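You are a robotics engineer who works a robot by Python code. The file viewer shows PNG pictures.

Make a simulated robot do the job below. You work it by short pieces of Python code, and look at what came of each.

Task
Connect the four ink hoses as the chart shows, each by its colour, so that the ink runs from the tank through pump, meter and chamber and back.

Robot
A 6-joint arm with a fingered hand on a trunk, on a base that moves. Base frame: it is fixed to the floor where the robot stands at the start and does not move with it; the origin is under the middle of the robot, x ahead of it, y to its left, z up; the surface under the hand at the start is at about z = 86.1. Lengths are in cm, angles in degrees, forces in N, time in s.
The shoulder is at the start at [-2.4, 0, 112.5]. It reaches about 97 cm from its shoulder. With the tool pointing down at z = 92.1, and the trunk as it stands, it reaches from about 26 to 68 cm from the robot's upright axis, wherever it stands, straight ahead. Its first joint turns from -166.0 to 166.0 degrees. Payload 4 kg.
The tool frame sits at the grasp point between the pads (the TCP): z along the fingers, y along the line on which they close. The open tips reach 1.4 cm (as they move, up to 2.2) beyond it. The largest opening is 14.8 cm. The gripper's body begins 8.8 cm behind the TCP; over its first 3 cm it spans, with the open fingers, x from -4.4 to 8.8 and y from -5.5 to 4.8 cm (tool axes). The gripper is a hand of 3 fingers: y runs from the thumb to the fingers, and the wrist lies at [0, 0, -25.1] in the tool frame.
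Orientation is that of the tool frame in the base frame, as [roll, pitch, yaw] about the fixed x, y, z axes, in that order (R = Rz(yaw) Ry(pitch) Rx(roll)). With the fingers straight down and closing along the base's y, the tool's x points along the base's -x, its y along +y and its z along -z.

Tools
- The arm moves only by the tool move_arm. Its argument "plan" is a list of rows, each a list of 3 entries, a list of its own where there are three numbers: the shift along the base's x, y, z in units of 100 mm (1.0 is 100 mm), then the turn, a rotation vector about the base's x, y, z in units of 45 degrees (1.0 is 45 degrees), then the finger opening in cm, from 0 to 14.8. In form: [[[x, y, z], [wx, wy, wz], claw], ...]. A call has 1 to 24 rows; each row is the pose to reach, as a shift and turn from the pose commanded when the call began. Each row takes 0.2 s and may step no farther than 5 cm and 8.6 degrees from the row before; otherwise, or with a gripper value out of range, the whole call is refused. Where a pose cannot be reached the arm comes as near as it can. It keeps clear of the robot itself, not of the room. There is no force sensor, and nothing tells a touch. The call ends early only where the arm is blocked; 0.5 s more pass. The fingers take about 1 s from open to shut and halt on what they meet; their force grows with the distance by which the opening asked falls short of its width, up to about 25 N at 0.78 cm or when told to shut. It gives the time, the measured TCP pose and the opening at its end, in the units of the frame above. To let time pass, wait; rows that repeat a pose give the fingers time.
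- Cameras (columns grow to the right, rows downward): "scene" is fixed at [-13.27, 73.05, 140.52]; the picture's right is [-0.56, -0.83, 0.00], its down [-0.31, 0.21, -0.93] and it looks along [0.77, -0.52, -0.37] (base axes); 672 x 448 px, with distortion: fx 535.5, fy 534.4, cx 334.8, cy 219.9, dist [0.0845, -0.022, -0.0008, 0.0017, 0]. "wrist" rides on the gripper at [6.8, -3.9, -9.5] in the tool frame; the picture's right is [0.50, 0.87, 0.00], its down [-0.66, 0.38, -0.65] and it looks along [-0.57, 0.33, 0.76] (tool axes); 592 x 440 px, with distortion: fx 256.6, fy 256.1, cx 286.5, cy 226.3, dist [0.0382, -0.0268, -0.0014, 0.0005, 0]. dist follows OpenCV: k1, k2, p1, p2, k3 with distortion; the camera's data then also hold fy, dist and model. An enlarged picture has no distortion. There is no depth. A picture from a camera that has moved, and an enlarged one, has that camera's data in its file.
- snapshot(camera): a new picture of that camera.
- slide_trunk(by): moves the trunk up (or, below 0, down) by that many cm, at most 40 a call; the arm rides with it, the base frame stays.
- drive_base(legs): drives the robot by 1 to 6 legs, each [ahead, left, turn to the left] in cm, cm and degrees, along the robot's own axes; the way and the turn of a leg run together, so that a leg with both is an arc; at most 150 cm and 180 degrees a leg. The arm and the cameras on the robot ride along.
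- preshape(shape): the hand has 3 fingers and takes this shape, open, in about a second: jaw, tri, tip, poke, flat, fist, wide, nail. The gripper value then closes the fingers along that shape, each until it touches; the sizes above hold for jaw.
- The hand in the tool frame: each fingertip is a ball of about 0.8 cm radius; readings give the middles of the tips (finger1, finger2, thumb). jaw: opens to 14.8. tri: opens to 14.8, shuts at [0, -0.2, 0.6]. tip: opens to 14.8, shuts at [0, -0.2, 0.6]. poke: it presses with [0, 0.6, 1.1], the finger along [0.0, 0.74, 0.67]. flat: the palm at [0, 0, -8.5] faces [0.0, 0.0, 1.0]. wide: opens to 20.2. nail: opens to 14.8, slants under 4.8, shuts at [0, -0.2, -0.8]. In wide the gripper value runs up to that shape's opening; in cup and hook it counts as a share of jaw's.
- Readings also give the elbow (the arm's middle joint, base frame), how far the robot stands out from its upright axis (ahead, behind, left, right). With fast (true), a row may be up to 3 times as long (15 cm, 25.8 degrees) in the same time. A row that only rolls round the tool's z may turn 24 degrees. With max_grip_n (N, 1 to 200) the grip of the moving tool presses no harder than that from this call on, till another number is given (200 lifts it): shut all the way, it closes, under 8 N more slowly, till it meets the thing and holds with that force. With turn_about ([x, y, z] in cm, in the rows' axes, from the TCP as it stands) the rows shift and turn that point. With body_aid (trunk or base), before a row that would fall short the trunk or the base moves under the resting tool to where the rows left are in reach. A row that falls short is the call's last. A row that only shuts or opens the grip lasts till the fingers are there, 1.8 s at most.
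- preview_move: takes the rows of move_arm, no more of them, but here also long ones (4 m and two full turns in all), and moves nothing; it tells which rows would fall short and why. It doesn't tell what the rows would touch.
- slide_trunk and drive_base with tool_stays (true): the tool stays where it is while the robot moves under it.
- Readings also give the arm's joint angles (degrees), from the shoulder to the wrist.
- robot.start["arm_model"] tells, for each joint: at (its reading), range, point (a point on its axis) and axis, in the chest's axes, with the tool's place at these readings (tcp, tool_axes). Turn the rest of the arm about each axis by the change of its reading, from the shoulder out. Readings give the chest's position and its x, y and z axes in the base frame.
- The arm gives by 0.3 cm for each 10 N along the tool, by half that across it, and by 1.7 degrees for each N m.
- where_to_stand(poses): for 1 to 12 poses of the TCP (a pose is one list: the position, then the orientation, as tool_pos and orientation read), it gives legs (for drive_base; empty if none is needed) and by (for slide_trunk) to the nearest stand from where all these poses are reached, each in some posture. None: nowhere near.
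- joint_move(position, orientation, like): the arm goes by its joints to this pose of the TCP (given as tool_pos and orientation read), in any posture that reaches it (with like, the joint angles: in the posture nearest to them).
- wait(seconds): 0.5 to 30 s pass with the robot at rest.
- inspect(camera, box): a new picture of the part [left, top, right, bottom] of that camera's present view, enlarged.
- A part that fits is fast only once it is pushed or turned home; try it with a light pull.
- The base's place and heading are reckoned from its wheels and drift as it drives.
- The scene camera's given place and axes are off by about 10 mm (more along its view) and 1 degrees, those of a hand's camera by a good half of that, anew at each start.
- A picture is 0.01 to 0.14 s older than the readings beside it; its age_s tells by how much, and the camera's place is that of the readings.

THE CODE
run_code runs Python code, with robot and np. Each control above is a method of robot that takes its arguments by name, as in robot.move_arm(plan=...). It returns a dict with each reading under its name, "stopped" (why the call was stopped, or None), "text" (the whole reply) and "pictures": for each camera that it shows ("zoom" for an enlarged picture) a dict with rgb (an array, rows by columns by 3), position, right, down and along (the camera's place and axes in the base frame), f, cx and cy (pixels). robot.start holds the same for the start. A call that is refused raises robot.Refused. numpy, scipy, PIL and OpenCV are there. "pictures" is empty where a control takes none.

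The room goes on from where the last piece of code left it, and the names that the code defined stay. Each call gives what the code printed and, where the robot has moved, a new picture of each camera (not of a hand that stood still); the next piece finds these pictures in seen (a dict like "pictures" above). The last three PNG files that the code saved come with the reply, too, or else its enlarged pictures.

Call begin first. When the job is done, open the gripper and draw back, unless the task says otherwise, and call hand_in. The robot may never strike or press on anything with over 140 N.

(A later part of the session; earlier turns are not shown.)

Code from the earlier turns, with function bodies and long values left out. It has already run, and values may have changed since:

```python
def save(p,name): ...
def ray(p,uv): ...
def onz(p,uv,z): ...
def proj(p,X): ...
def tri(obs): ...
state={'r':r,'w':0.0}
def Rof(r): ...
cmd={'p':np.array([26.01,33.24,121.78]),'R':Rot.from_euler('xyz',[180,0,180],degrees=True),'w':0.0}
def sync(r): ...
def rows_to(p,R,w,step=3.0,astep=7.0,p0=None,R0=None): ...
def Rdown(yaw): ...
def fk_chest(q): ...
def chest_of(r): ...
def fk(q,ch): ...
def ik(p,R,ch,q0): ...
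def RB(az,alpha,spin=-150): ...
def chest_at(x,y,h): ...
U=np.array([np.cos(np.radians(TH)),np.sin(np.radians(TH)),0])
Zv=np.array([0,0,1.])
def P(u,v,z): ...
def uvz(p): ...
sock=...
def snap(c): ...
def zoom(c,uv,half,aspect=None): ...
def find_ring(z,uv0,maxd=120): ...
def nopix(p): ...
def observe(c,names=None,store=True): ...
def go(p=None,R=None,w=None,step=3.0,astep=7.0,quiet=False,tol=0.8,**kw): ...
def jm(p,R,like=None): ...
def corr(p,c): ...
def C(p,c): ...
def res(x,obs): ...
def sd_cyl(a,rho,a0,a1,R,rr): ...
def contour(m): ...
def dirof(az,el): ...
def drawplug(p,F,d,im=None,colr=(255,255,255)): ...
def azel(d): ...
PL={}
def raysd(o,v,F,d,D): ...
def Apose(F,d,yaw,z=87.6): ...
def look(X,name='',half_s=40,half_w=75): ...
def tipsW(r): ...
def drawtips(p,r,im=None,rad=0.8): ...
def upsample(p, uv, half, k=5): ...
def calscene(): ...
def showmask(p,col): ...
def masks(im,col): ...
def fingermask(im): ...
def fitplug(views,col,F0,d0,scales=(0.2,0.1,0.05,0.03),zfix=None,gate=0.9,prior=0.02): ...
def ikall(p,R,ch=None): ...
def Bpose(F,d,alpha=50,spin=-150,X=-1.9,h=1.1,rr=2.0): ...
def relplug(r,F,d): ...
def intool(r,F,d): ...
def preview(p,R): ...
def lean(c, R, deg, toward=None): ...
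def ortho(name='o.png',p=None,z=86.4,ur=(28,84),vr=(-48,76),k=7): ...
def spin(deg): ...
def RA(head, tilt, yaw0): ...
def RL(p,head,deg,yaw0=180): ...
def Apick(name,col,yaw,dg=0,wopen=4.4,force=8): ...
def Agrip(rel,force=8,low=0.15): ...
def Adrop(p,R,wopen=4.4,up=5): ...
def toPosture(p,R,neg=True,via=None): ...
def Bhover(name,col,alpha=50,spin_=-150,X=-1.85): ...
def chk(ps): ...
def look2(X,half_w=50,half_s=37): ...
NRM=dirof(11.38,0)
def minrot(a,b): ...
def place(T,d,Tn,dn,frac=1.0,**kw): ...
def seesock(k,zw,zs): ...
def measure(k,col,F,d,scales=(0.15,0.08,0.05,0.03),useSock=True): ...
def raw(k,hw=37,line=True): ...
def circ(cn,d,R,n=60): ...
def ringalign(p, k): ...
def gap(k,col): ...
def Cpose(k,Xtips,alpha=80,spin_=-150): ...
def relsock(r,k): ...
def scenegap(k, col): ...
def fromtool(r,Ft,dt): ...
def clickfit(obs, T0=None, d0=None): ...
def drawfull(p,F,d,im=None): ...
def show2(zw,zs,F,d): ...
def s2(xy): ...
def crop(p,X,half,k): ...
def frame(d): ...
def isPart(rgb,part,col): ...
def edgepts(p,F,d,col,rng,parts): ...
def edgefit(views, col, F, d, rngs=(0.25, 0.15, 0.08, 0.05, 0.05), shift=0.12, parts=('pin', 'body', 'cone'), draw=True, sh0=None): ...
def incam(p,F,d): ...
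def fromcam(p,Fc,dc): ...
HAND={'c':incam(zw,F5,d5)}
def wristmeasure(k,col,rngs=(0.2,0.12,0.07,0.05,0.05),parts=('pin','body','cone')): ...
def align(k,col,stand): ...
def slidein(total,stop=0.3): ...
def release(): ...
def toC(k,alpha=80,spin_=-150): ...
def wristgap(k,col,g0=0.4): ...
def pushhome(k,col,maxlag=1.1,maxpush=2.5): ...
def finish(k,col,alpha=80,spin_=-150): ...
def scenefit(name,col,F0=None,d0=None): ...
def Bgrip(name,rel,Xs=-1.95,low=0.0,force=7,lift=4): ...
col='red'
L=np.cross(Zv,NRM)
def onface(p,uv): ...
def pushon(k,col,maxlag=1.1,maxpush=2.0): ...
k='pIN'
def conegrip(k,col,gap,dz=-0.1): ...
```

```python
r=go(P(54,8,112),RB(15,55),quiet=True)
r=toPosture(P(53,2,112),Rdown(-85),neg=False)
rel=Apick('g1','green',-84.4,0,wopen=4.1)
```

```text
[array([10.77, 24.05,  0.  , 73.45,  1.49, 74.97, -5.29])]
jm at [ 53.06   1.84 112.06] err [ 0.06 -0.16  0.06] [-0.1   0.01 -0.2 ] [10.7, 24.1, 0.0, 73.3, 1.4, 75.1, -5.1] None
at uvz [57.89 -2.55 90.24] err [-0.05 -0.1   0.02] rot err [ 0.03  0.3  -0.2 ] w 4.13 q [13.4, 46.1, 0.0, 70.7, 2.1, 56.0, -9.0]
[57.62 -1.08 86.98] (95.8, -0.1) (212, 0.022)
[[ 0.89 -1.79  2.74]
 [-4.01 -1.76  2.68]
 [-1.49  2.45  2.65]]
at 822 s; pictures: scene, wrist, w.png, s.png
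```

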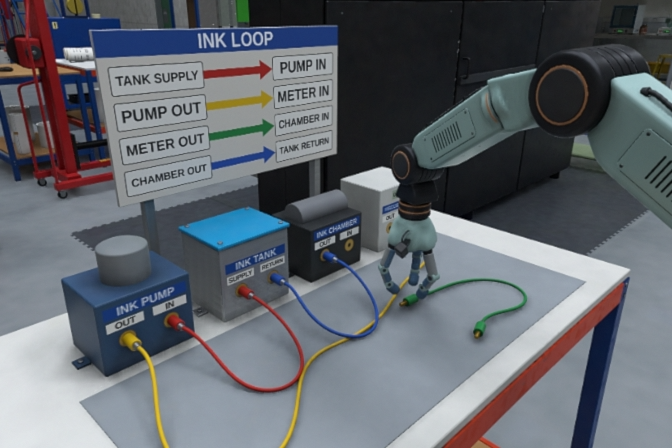

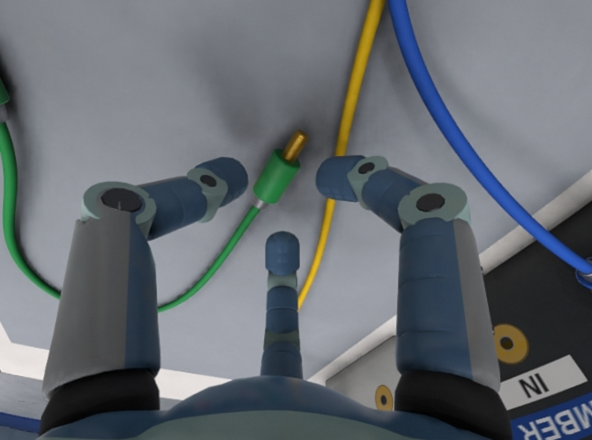

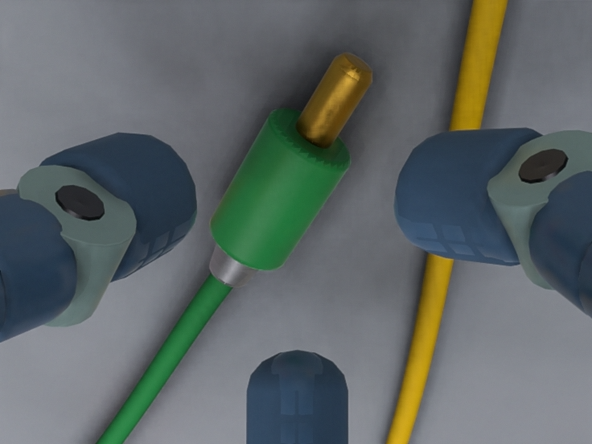

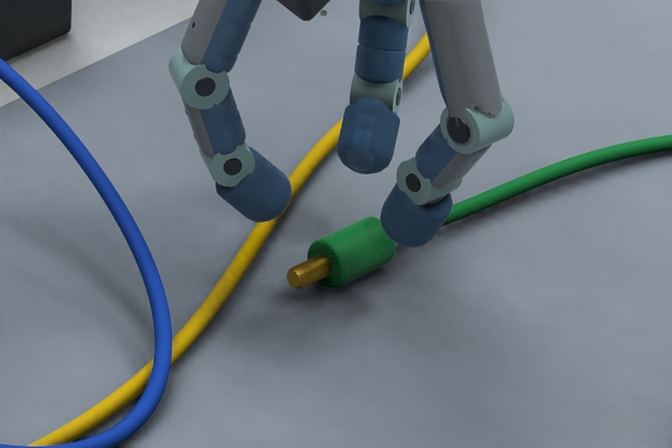

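```python
go(cmd['p']+dirof(95.8,0)*0.13,quiet=True)
Agrip(rel)
r=state['r']
if r['width']>1.3:
    p=P(59,-3,92.5);r=go(p,RL(p,-100,1,0),step=1.5,quiet=True)
    p=P(61,-9,94);r=go(p,RL(p,-145,3,0),step=1.5,quiet=True);print(r['width'],r['fingertips'])
    p=P(59.5,-16,92);r=go(p,RL(p,-165,3,0),step=1.5);print(r['width'],r['fingertips'])
```

```text
at uvz [58.05 -2.29 87.86] err [0.1  0.04 0.14] rot err [ 0.02  0.2  -0.2 ] w 4.14 q [13.2, 48.3, 0.0, 70.7, 2.2, 53.7, -9.0]
2.24 [[1.53, 1.06, 0.45], [-1.21, 0.86, 0.39], [-0.03, -1.84, 0.6]]
2.17 [[1.62, 1.04, 0.41], [-1.37, 0.9, 0.46], [-0.03, -1.84, 0.6]]
2.16 [[1.58, 0.84, 0.39], [-1.37, 0.9, 0.46], [-0.06, -1.68, 0.57]]
at uvz [ 59.43 -15.97  92.06] err [-0.07  0.03  0.06] rot err [0.04 0.23 0.07] w 2.16 q [24.3, 53.7, 0.0, 53.2, 3.4, 63.5, 60.2]
2.16 [[1.58, 0.84, 0.39], [-1.37, 0.9, 0.46], [-0.06, -1.68, 0.57]]
at 831 s; pictures: scene, wrist
```

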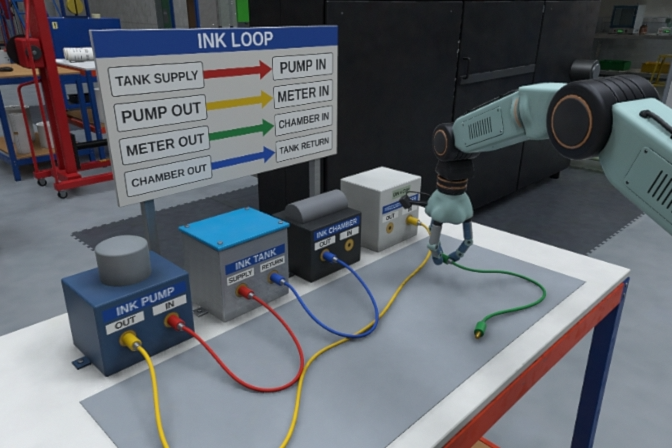

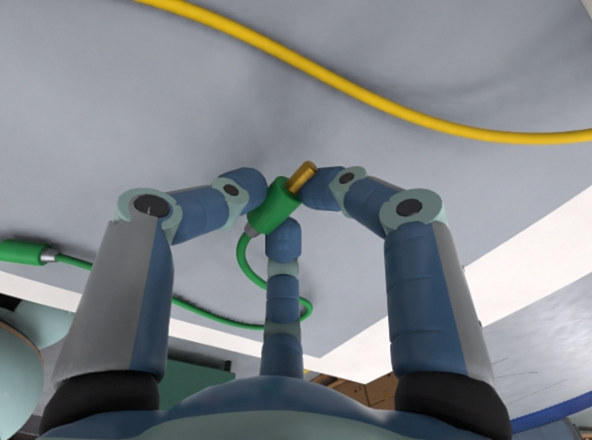

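```python
p=P(59.5,-16,92);state['zgrip']=87.85
Adrop(p,RL(p,-152,3,0),up=6)
r=go(P(56,-8,104),RL(P(56,-8,104),-120,1,0),quiet=True);r=go(P(53,2,112),Rdown(-100),quiet=True)
scenefit('g1','green',P(59.5,-16,86.98)+dirof(28,0)*1.3,dirof(28,0));scenefit('g2','green');ortho()
```

```text
2.16 [[1.58, 0.84, 0.39], [-1.37, 0.9, 0.46], [-0.06, -1.68, 0.57]]
at uvz [ 59.48 -15.97  88.17] err [-0.02  0.03  0.12] rot err [-0.09 -0.   -0.24] w 2.16 q [24.1, 56.4, 0.0, 54.3, 3.5, 59.3, 47.5]
g1 [ 60.41 -14.32  86.98] (49.7, -0.3) (221, 0.015)
g2 [42.05 -1.96 86.98] (121.0, -0.5) (236, 0.027)
at 838 s; pictures: scene, wrist, g1.png, g2.png, o.png
```

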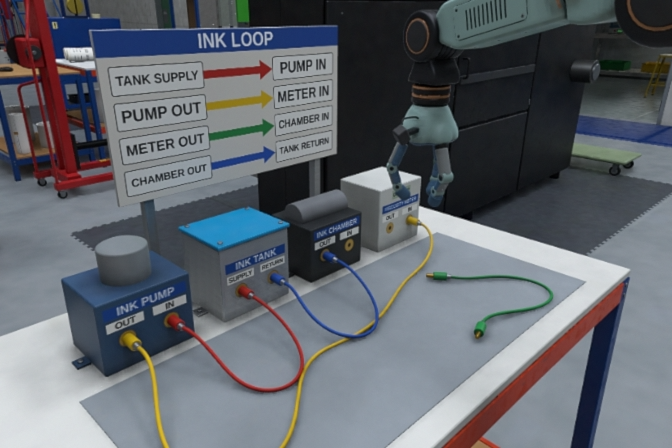

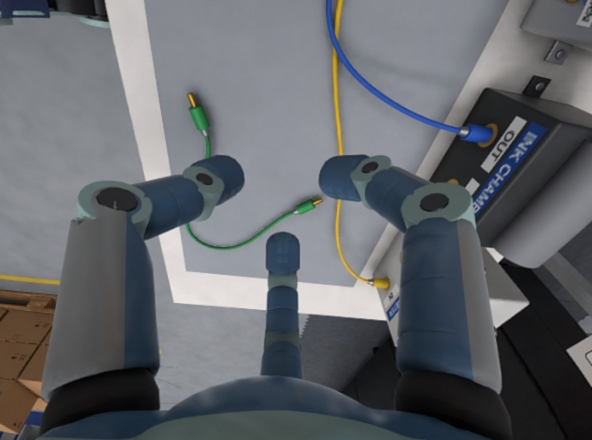

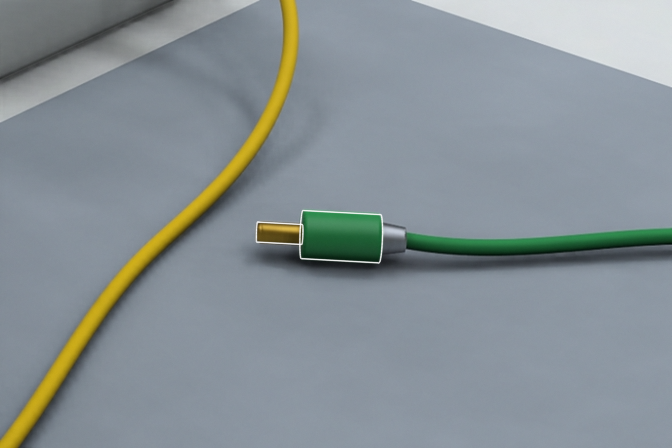

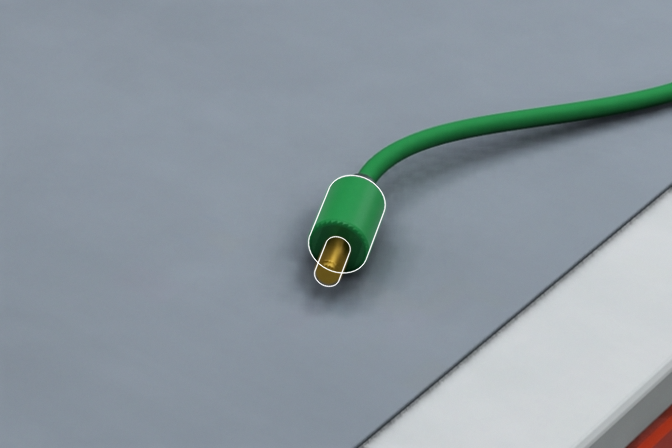

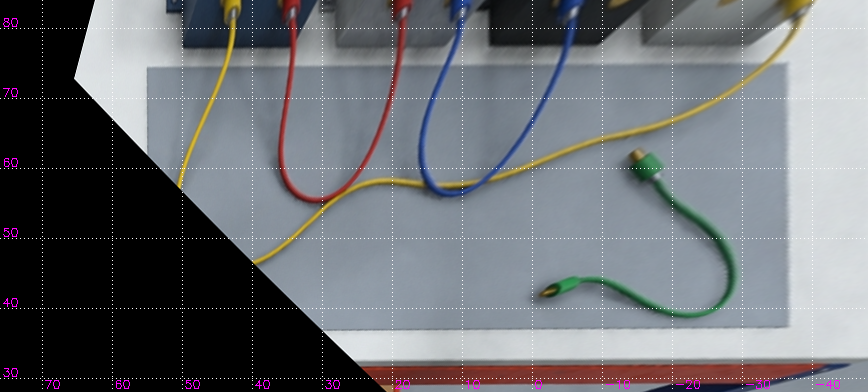

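```python
k='mOUT';col='green'
r=toPosture(P(55,-10,108),RB(35,50),neg=True)
F,d=PL['g1'];c,R=Bpose(F,d,48,-150,-1.85)
chk([(c+[0,0,6],R),(c,R),(P(65,-18,94),RB(28,53)),(P(70,-20.3,92.8),RB(11.4,57)),(P(75,-20.3,92.8),RB(11.4,60)),Cpose(k,-4.5)])
rel=Bhover('g1','green',alpha=48)
```

```text
[array([  37.47,   23.06,    0.  ,  100.55, -106.7 ,  -49.  ,  128.15])]
jm at [ 54.98  -9.91 107.91] err [-0.02  0.09 -0.09] [ 0.12 -0.06  0.16] [37.4, 23.2, 0.0, 100.5, -106.5, -49.0, 128.0] None
[ 59.17 -15.31  94.31] [  39.17   49.62    0.     74.65 -114.84  -59.3   121.8 ] 0.0
[ 59.17 -15.31  88.31] [  38.7    55.74    0.     73.35 -111.91  -57.04  116.77] 0.0
[ 65. -18.  94.] [ 36.03  50.06   0.    77.21 -95.72 -43.36 123.06] 0.0
[ 70.  -20.3  92.8] [ 31.59  53.37   0.    74.59 -74.53 -29.96 117.12] 0.0
[ 75.  -20.3  92.8] [ 29.56  59.97   0.    61.77 -78.12 -28.34 124.02] 0.0
[ 72.78 -20.2   91.45] [ 31.27  64.83   0.    70.96 -42.29 -51.62  87.92] 0.0
at uvz [ 59.24 -15.25  90.18] err [ 0.07  0.06 -0.13] rot err [-0.05  0.04 -0.16] w 3.52 q [38.7, 53.6, 0.0, 74.1, -112.7, -57.5, 118.4]
[ 60.47 -14.2   86.98] (50.4, 0.1) (166, 0.012)
[[ 0.53 -0.05  4.63]
 [-2.15 -2.12  1.89]
 [-2.03  2.2   1.83]]
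at 844 s; pictures: scene, wrist, s.png, w.png
```

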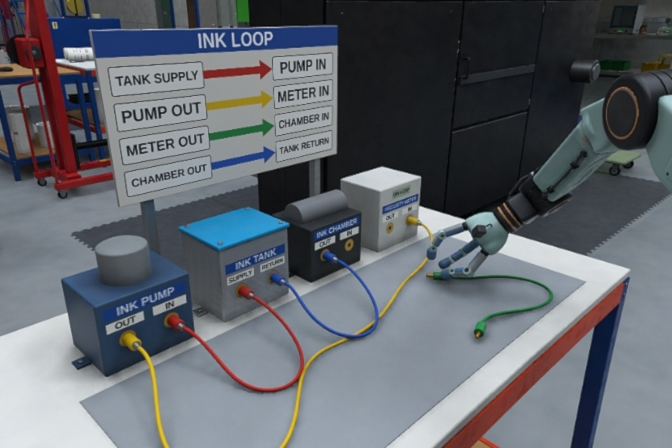

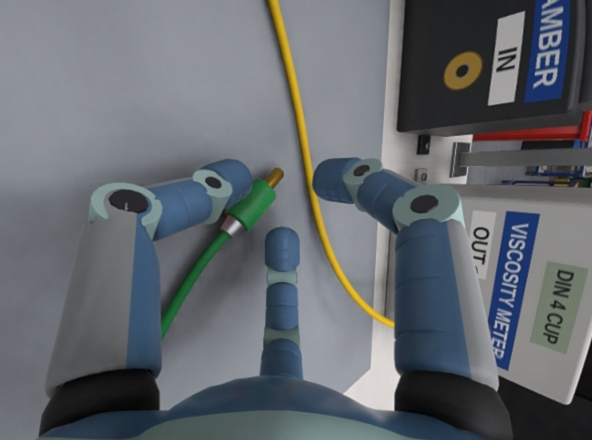

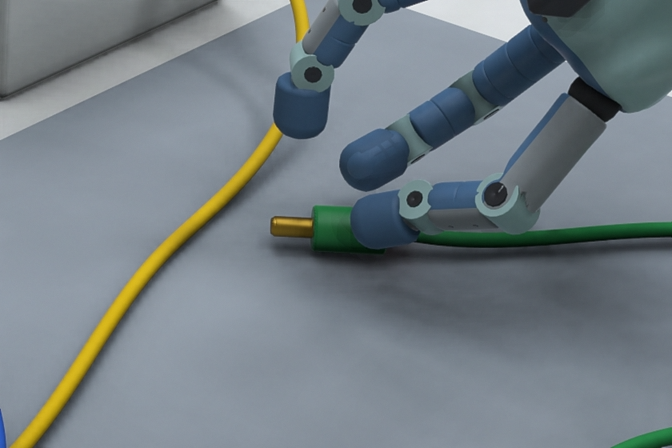

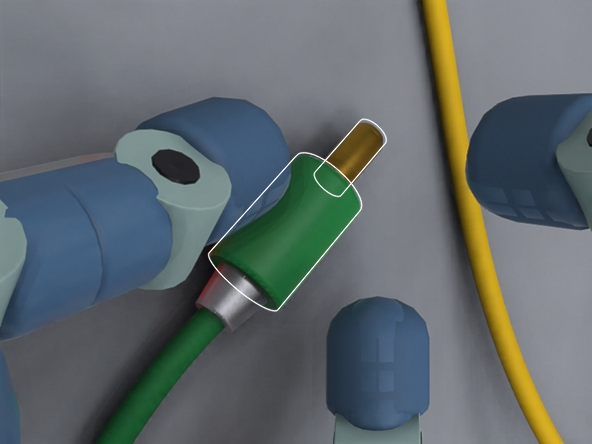

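```python
r=Bgrip('g1',rel)
if r['width']>1.2:
    r=go(P(65,-18,93.5),RB(28,53),step=1.5,astep=5,quiet=True)
    r=go(P(70.3,-20.3,92.8),RB(11.4,57),step=1.3,astep=4);print(r['width'],r['fingertips'])
    zw,zs=look2(cmd['p']+U,half_w=50);F,d=fromcam(zw,*HAND['c']);show2(zw,zs,F,d)
```

```text
at uvz [ 59.12 -15.17  88.49] err [-0.18  0.08  0.04] rot err [-0.04  0.12 -0.1 ] w 3.52 q [38.5, 55.4, 0.0, 73.5, -111.9, -56.8, 117.2]
[[ 0.5   0.07  2.92]
 [-2.18 -2.    0.17]
 [-2.02  2.27  0.23]]
at uvz [ 59.33 -15.23  88.25] err [0.03 0.02 0.05] rot err [-0.04  0.12 -0.2 ] w 2.18 q [38.4, 55.9, 0.0, 73.1, -111.9, -56.8, 117.2]
1.72 [[-0.25 -0.15  1.5 ]
 [-1.67 -1.66  0.19]
 [-1.53  1.52  0.11]] [[0.89, 0.54, 0.72], [-1.53, 0.91, 0.57], [0.07, -1.84, 0.68]]
1.71 [[0.67, 0.37, 0.42], [-1.39, 0.97, 0.54], [-0.07, -1.68, 0.46]]
at uvz [ 70.32 -20.36  92.73] err [ 0.02 -0.06 -0.07] rot err [ 0.16 -0.15 -0.17] w 1.69 q [31.4, 53.7, 0.0, 73.9, -74.5, -29.7, 117.6]
1.69 [[0.67, 0.37, 0.42], [-1.41, 0.79, 0.52], [-0.07, -1.68, 0.46]]
at 852 s; pictures: scene, wrist, w.png, s.png
```

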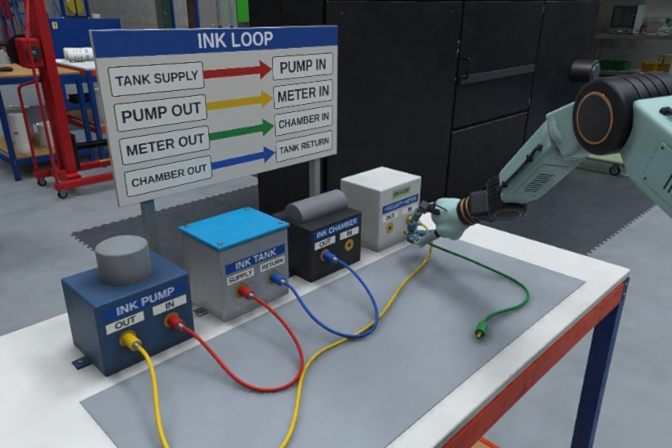

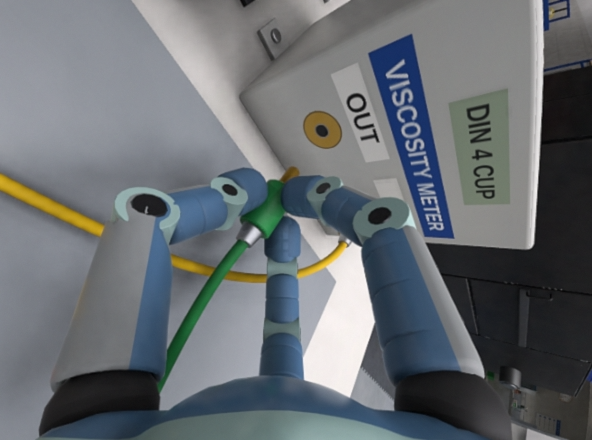

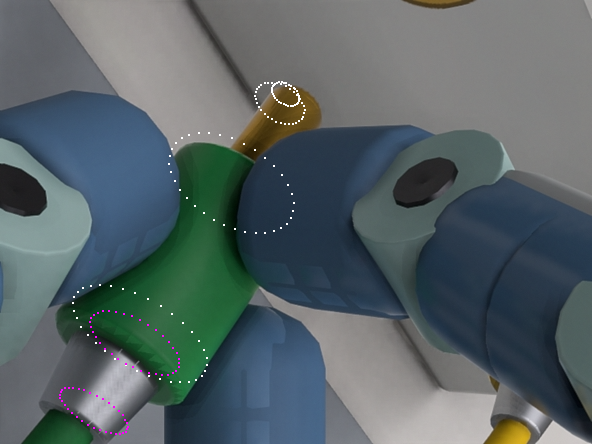

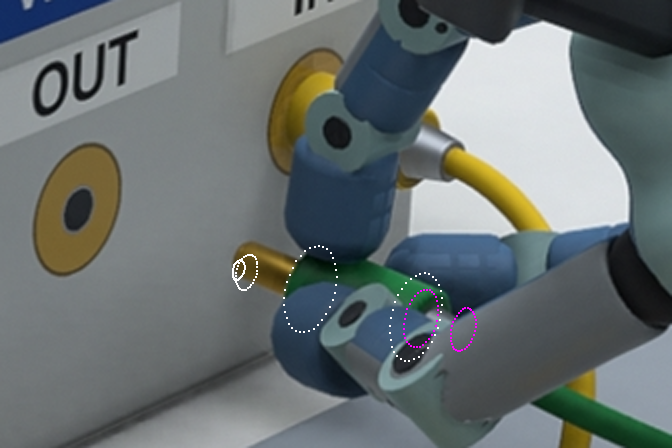

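```python
F5,d5=clickfit([(zw,(301,102),(73,421)),(zs,s2((240,258)),None)],F+1.61*d,d)
F5,d5=edgefit([zw,zs],'green',F5,d5,rngs=(0.15,0.1,0.08,0.05,0.05))
print(uvz(F5),azel(d5),relplug(state['r'],F5,d5));show2(zw,zs,F5,d5)
```

```text
click [ 73.58 -20.17  91.57] (15.7, 7.8) [ 0.02 -0.02 -0.   -0.    0.02  0.02]
edgefit F [ 71.65 -20.03  91.77] (13.6, 4.3) n [85, 79] shift [ 0.14 -0.08] sd deg [0.39 0.28] rms 0.011
[ 71.65 -20.03  91.77] (13.6, 4.3) [[-0.58 -0.29  1.38]
 [-1.41 -1.66 -0.01]
 [-1.39  1.15 -0.04]]
at 852 s; pictures: g.png, w.png, s.png
```

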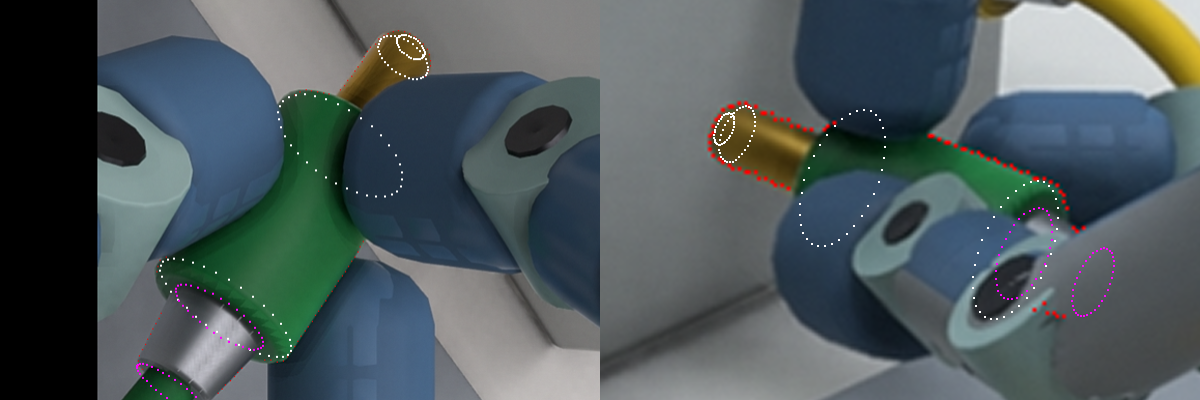

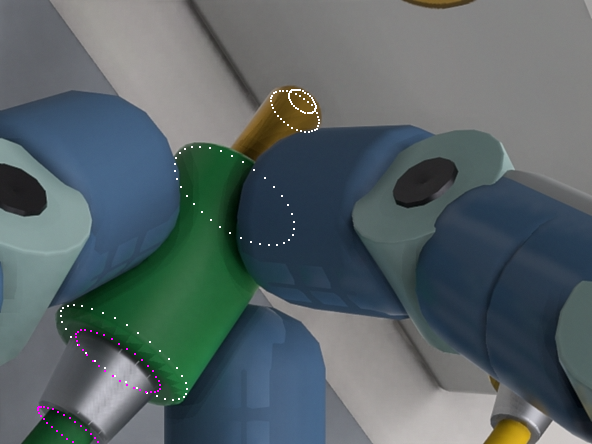

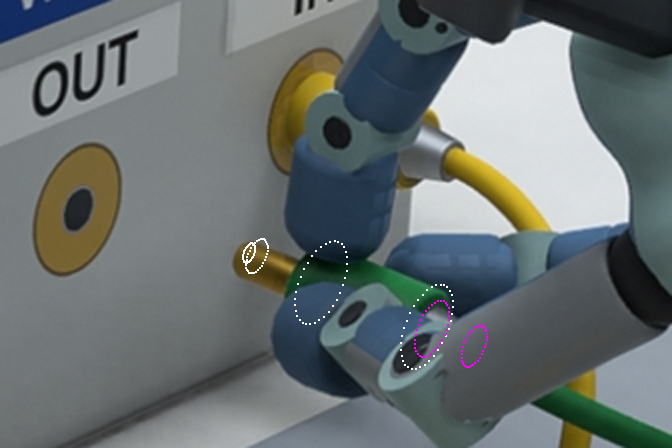

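```python
HAND['c']=incam(zw,F5,d5)
place(F5+1.62*d5,d5,sock[k]-NRM*1.7+Zv*0.15+L*0.1,NRM)
def stereo(k,col):
    w=C(snap('wrist'),'wrist');F,d=fromcam(w,*HAND['c'])
    zw,zs=look2(sock[k]-NRM*3.0,half_w=66);F,d=fromcam(zw,*HAND['c'])
    zw,o1=ringalign(zw,k);zs,o2=ringalign(zs,k);print('ring shifts',o1,o2)
    F1,d1=edgefit([zw,zs],col,F,d,rngs=(0.2,0.12,0.08,0.05,0.05),shift=0.12,draw=False)
    F2,d2=edgefit([zw,zs],col,F1,d1,rngs=(0.15,0.1,0.08,0.05,0.05),shift=0.005)
    for F_,d_ in((F1,d1),(F2,d2)):
        T=F_+1.62*d_-sock[k];print('tip-sock',np.array([T@NRM,T@L,T[2]]),azel(d_))
    show2(zw,zs,F2,d2)
    return F2,d2
F2,d2=stereo(k,col)
```

```text
at uvz [ 72.93 -20.26  92.63] err [-0.24  0.05 -0.02] rot err [ 0.03  0.12 -0.2 ] w 1.71 q [29.0, 56.5, 0.0, 64.3, -94.4, -23.6, 140.7]
ring shifts (np.float64(-6.0), np.float64(-3.0)) (np.float64(1.0), np.float64(-1.0))
edgefit F [ 74.5  -20.11  91.31] (11.0, -2.0) n [96, 61] shift [ 0.01 -0.04] sd deg [0.36 0.25] rms 0.009
edgefit F [ 74.54 -20.15  91.25] (11.3, -1.7) n [96, 60] shift [-0. -0.] sd deg [0.33 0.23] rms 0.009
tip-sock [-1.65  0.07 -0.11] (11.0, -2.0)
tip-sock [-1.61  0.03 -0.16] (11.3, -1.7)
at 853 s; pictures: scene, wrist, g.png, w.png, s.png
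```

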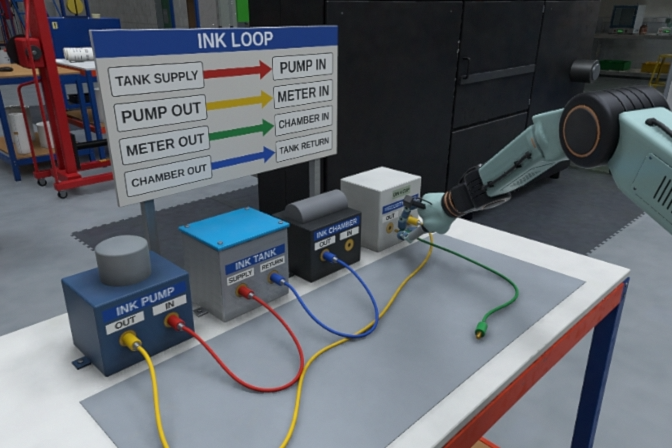

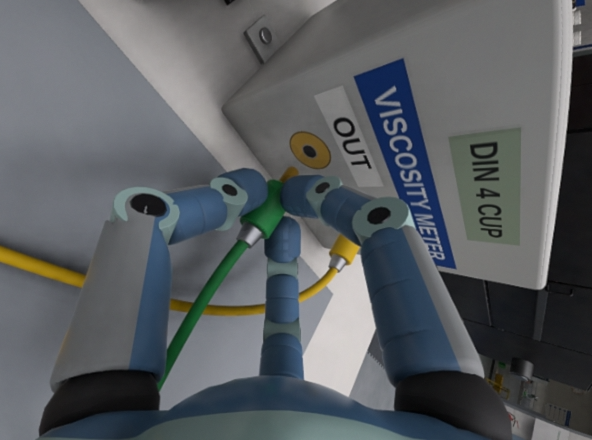

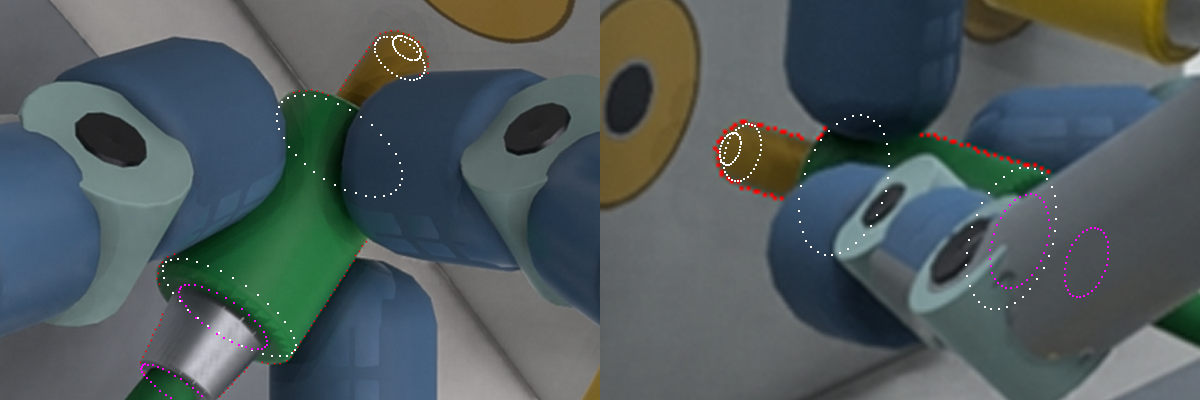

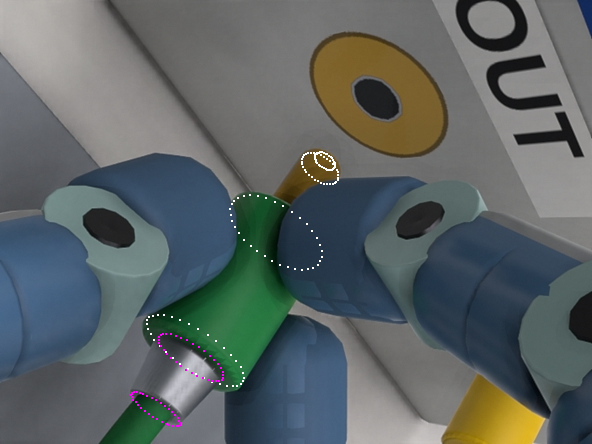

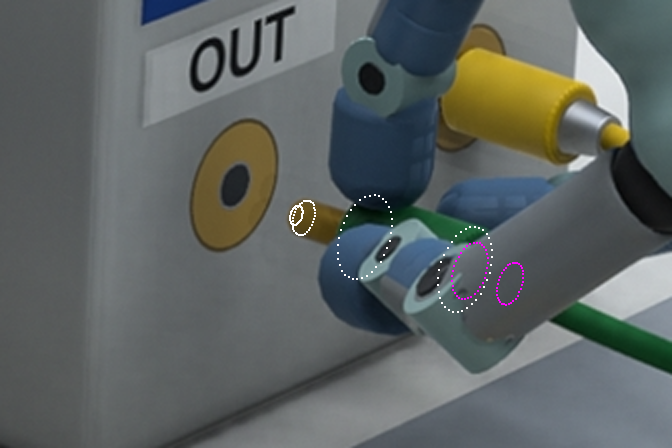

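```python
place(F2+1.62*d2,d2,sock[k]-NRM*0.5+Zv*0.04,NRM,step=0.5);raw(k)
```

```text
at uvz [ 74.13 -20.29  92.76] err [-0.11  0.05  0.  ] rot err [ 0.03  0.24 -0.14] w 1.72 q [28.8, 58.0, 0.0, 61.8, -92.6, -23.7, 139.6]
at 854 s; pictures: scene, wrist, w.png, s.png
```

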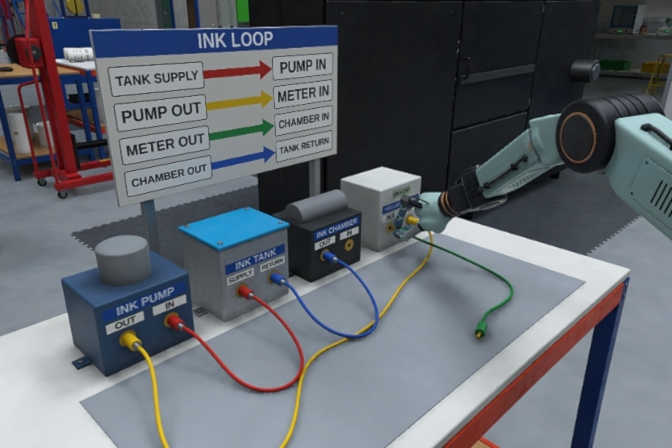

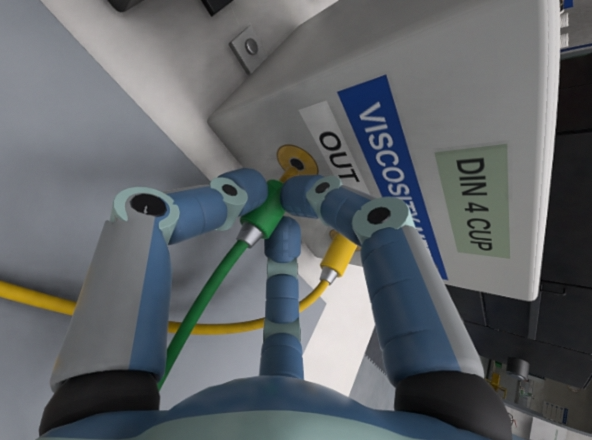

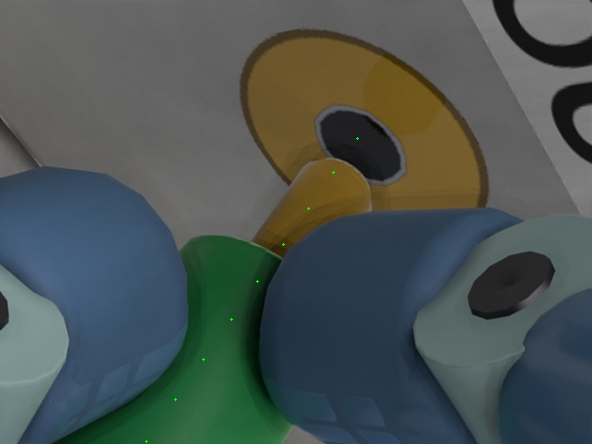

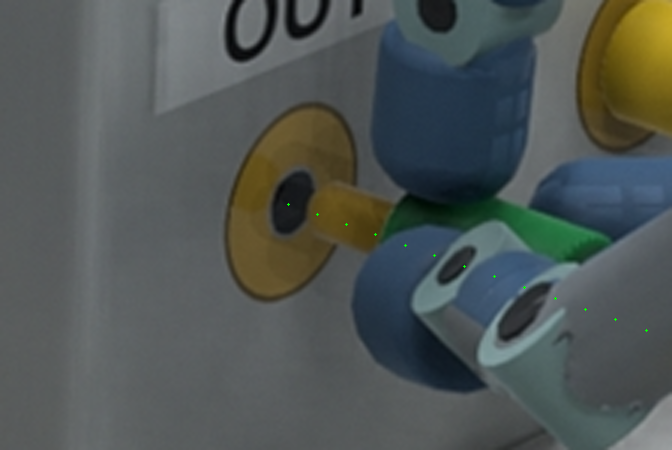

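```python
go(cmd['p']-Zv*0.03+NRM*0.1,quiet=True)
slidein(1.3);raw(k,line=False)
```

```text
at uvz [ 74.98 -20.38  92.67] err [-0.16 -0.05 -0.06] rot err [ 0.03  0.24 -0.14] w 1.72 q [28.4, 59.3, 0.0, 59.1, -95.9, -23.5, 143.3]
at uvz [ 75.31 -20.32  92.81] err [-0.08  0.01  0.08] rot err [ 0.03  0.24 -0.14] w 1.78 q [28.3, 59.6, 0.0, 58.3, -97.1, -23.5, 144.7]
at uvz [ 75.42 -20.23  92.75] err [-0.22  0.1   0.02] rot err [ 0.08  0.29 -0.17] w 1.74 q [28.2, 60.0, 0.0, 57.5, -98.1, -23.5, 145.8]
pushed 1.3 lag 0.22303440069077135 [[0.56, 0.24, 0.41], [-1.41, 0.79, 0.52], [-0.07, -1.68, 0.46]]
at 857 s; pictures: scene, wrist, w.png, s.png
```

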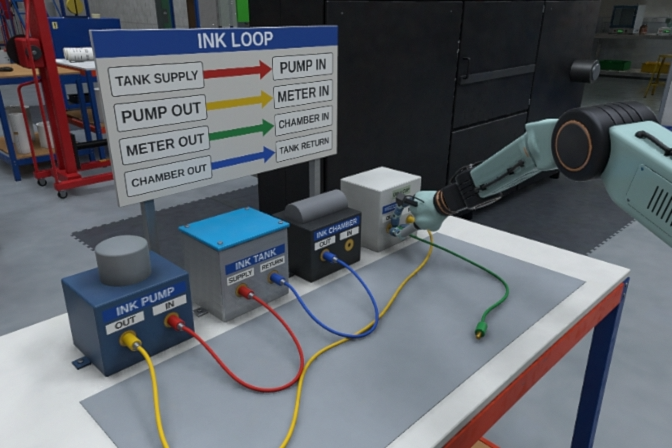

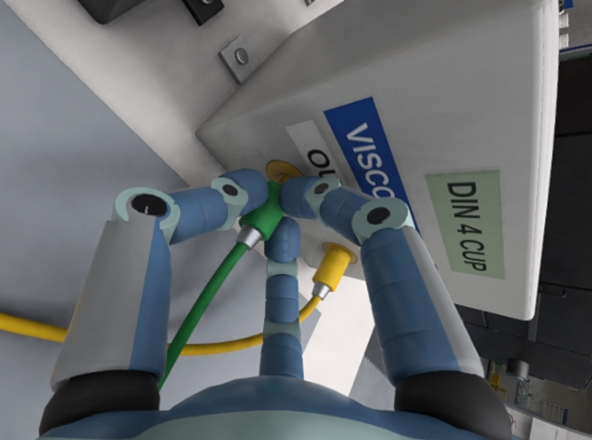

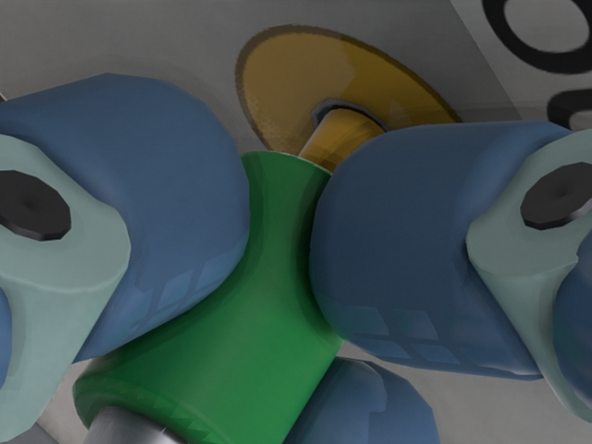

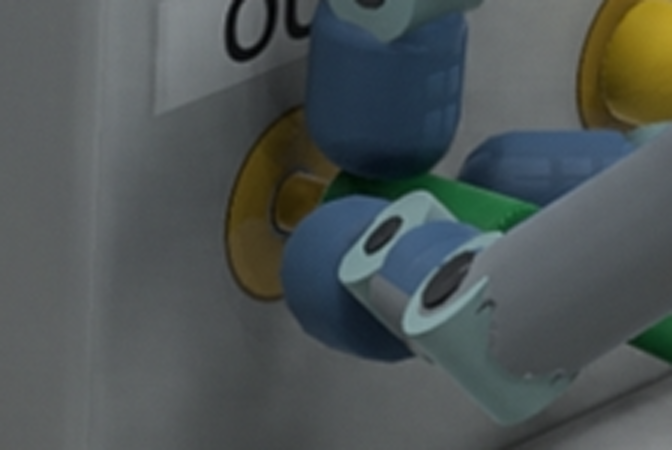

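```python
r=go(cmd['p']+NRM*0.25,step=0.2,tol=1.5);print(r['fingertips'])
release();print(scenegap(k,col));raw(k,hw=60)
```

```text
at uvz [ 75.71 -20.31  92.82] err [-0.18  0.02  0.09] rot err [-0.09  0.27 -0.51] w 1.73 q [28.1, 60.4, 0.0, 56.5, -99.5, -23.4, 147.4]
[[0.56, 0.24, 0.41], [-1.41, 0.79, 0.52], [-0.07, -1.68, 0.46]]
at uvz [ 72.67 -20.32  93.56] err [-0.02  0.03  0.23] rot err [-0.01  0.07 -0.28] w 3.97 q [29.4, 55.2, 0.0, 67.0, -87.5, -24.3, 133.7]
(np.float64(0.68), 45.0)
at 863 s; pictures: scene, wrist, w.png, s.png
```

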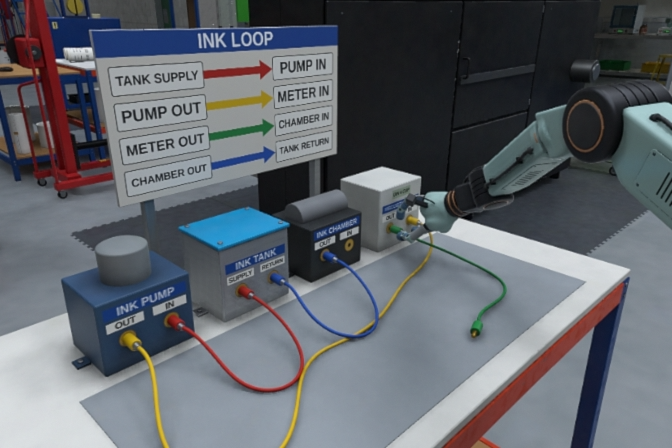

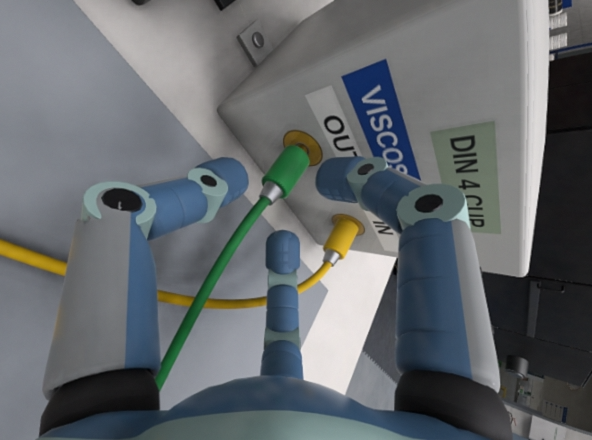

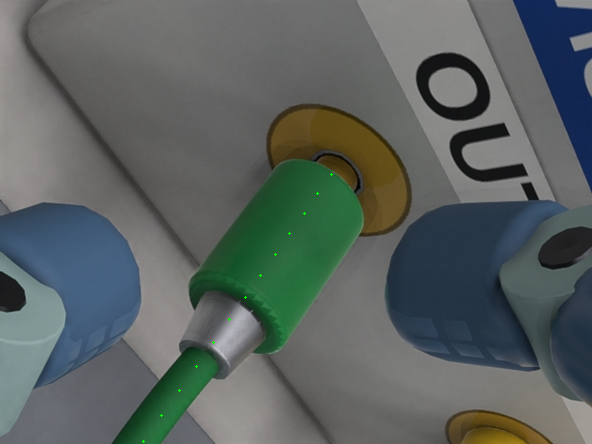

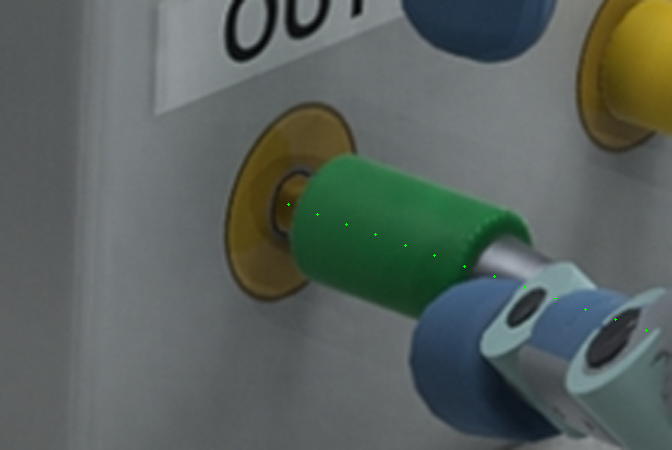

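```python
conegrip(k,col,0.68,dz=0.0)
```

```text
[ 72.78 -20.2   91.45] [ 31.28  64.77   0.    71.14 -42.24 -51.71  87.83] 0.0
at uvz [ 72.69 -20.13  91.34] err [-0.08  0.07 -0.11] rot err [-0.12  0.4   0.33] w 3.97 q [31.2, 64.8, 0.0, 70.9, -42.6, -51.2, 88.1]
[[-3.95  0.09  2.65]
 [-4.67 -2.44 -1.47]
 [-4.77  2.46 -1.56]]
[[-4.08 -0.07  2.2 ]
 [-4.67 -2.07 -1.12]
 [-4.64  1.87 -1.11]]
0.06 [[-4.16 -0.14  1.16]
 [-4.58 -1.08 -0.31]
 [-4.55  0.7  -0.2 ]]
0.06 [[-4.16 -0.15  1.12]
 [-4.58 -1.09 -0.35]
 [-4.55  0.69 -0.24]] (np.float64(0.74), 57.0)
at 870 s; pictures: scene, wrist, w.png, s.png
```

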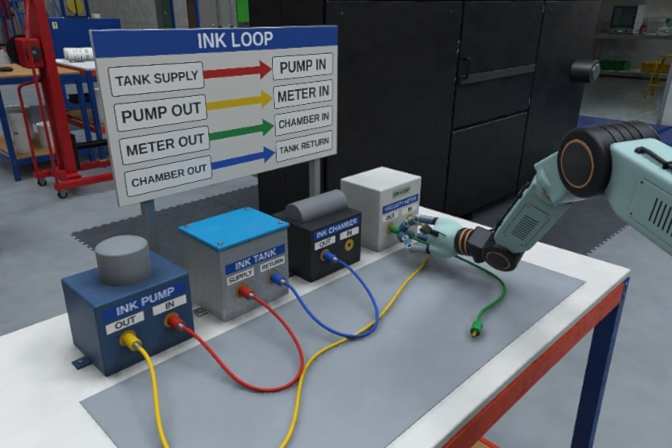

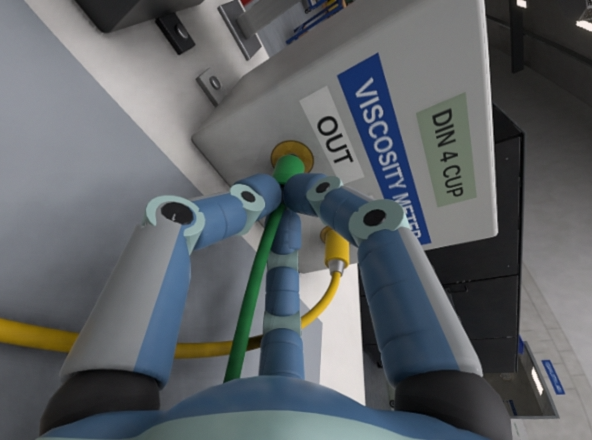

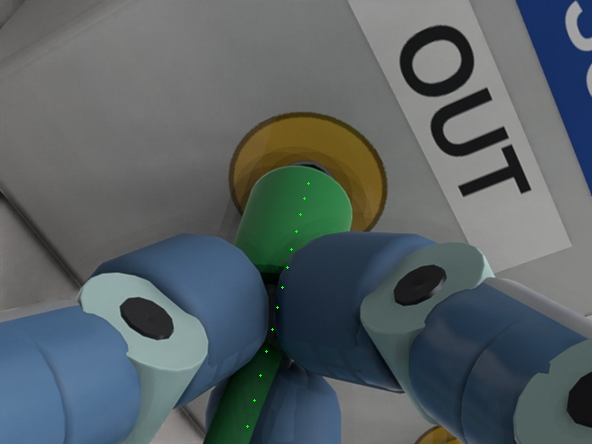

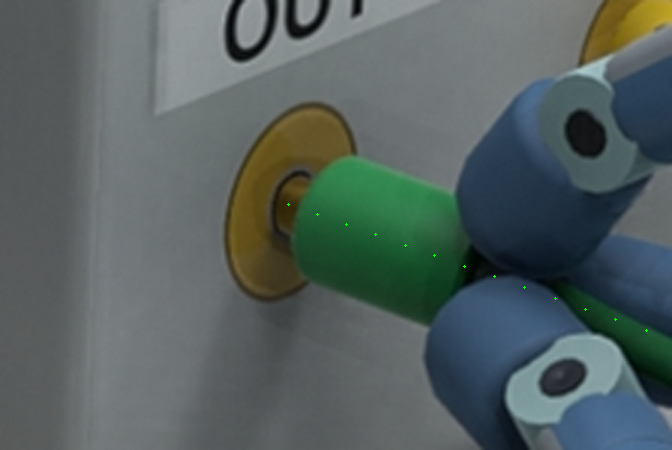

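```python
pushon(k,col,1.0,2.4)
```

```text
0.2 err [-0.33 -0.06  0.22] tips [-4.14 -4.56 -4.52] 0.06 (np.float64(0.72), 53.0)
0.4 err [-0.33 -0.06  0.3 ] tips [-3.94 -4.35 -4.32] 0.07 (np.float64(0.7), 57.0)
0.6 err [-0.51 -0.08  0.24] tips [-3.92 -4.34 -4.33] 0.08 (np.float64(0.62), 53.0)
0.8 err [-0.55 -0.19  0.3 ] tips [-3.83 -4.18 -4.16] 0.08 (np.float64(0.54), 49.0)
1.0 err [-0.42 -0.06  0.23] tips [-3.5  -3.84 -3.83] 0.1 (np.float64(0.16), 46.0)
1.2 err [-0.61 -0.05  0.3 ] tips [-3.49 -3.83 -3.82] 0.1 (np.float64(0.06), 49.0)
1.4 err [-0.79 -0.04  0.33] tips [-3.47 -3.81 -3.8 ] 0.08 (np.float64(0.06), 49.0)
1.6 err [-0.96 -0.05  0.35] tips [-3.44 -3.78 -3.77] 0.09 (np.float64(0.04), 50.0)
1.8 err [-1.15 -0.04  0.47] tips [-3.43 -3.75 -3.74] 0.13 (np.float64(0.04), 48.0)
at 875 s; pictures: scene, wrist, w.png, s.png
```

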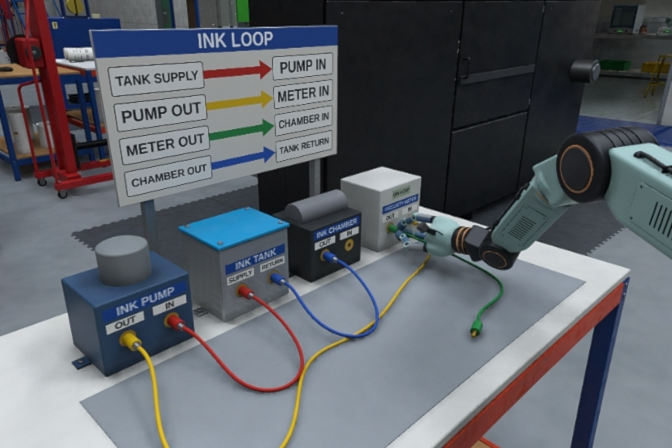

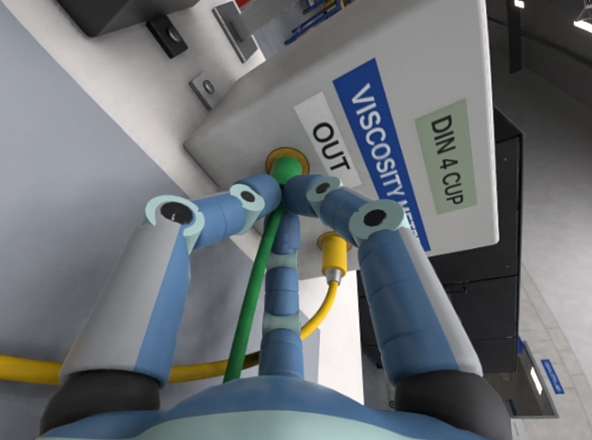

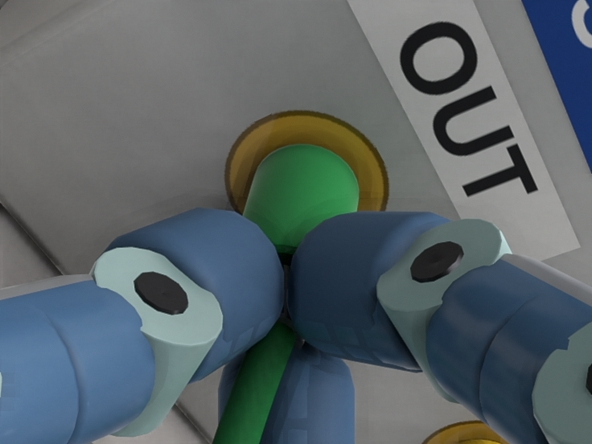

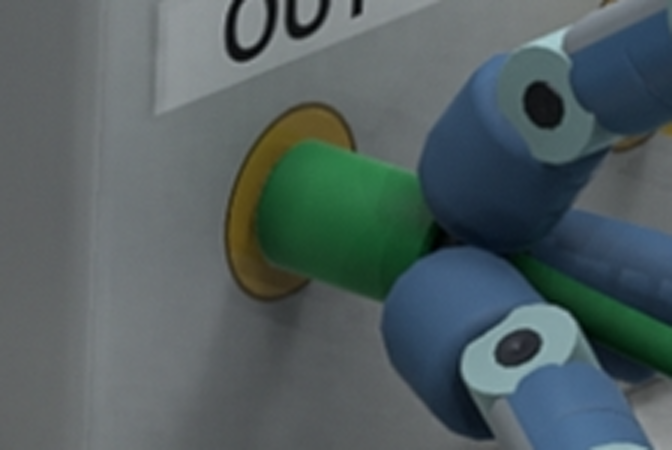

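```python
finish(k,col)
r=go(P(56,-10,110),RB(15,58),quiet=True)
Sc=C(snap('scene'),'scene')
F0=onz(Sc,(475,332),86.98)[0];F1=onz(Sc,(479,322),86.98)[0];d0=(F0-F1)/np.linalg.norm(F0-F1)
scenefit('g2','green',F0,d0);ortho()
```

```text
gap (np.float64(0.04), 46.0)
grip 1.37 -1.9858856918208883
pull: tips moved -0.048753244456259726
gap (np.float64(0.02), 47.0)
at uvz [ 70.25 -20.19 102.44] err [ 0.07  0.03 -0.01] rot err [-0.08  0.17  0.09] w 4.34 q [33.3, 49.4, 0.0, 83.0, -46.6, -50.1, 92.3]
g2 [43.33 -1.48 86.98] (120.9, -0.5) (231, 0.027)
at 889 s; pictures: scene, wrist, s.png, g2.png, o.png
```

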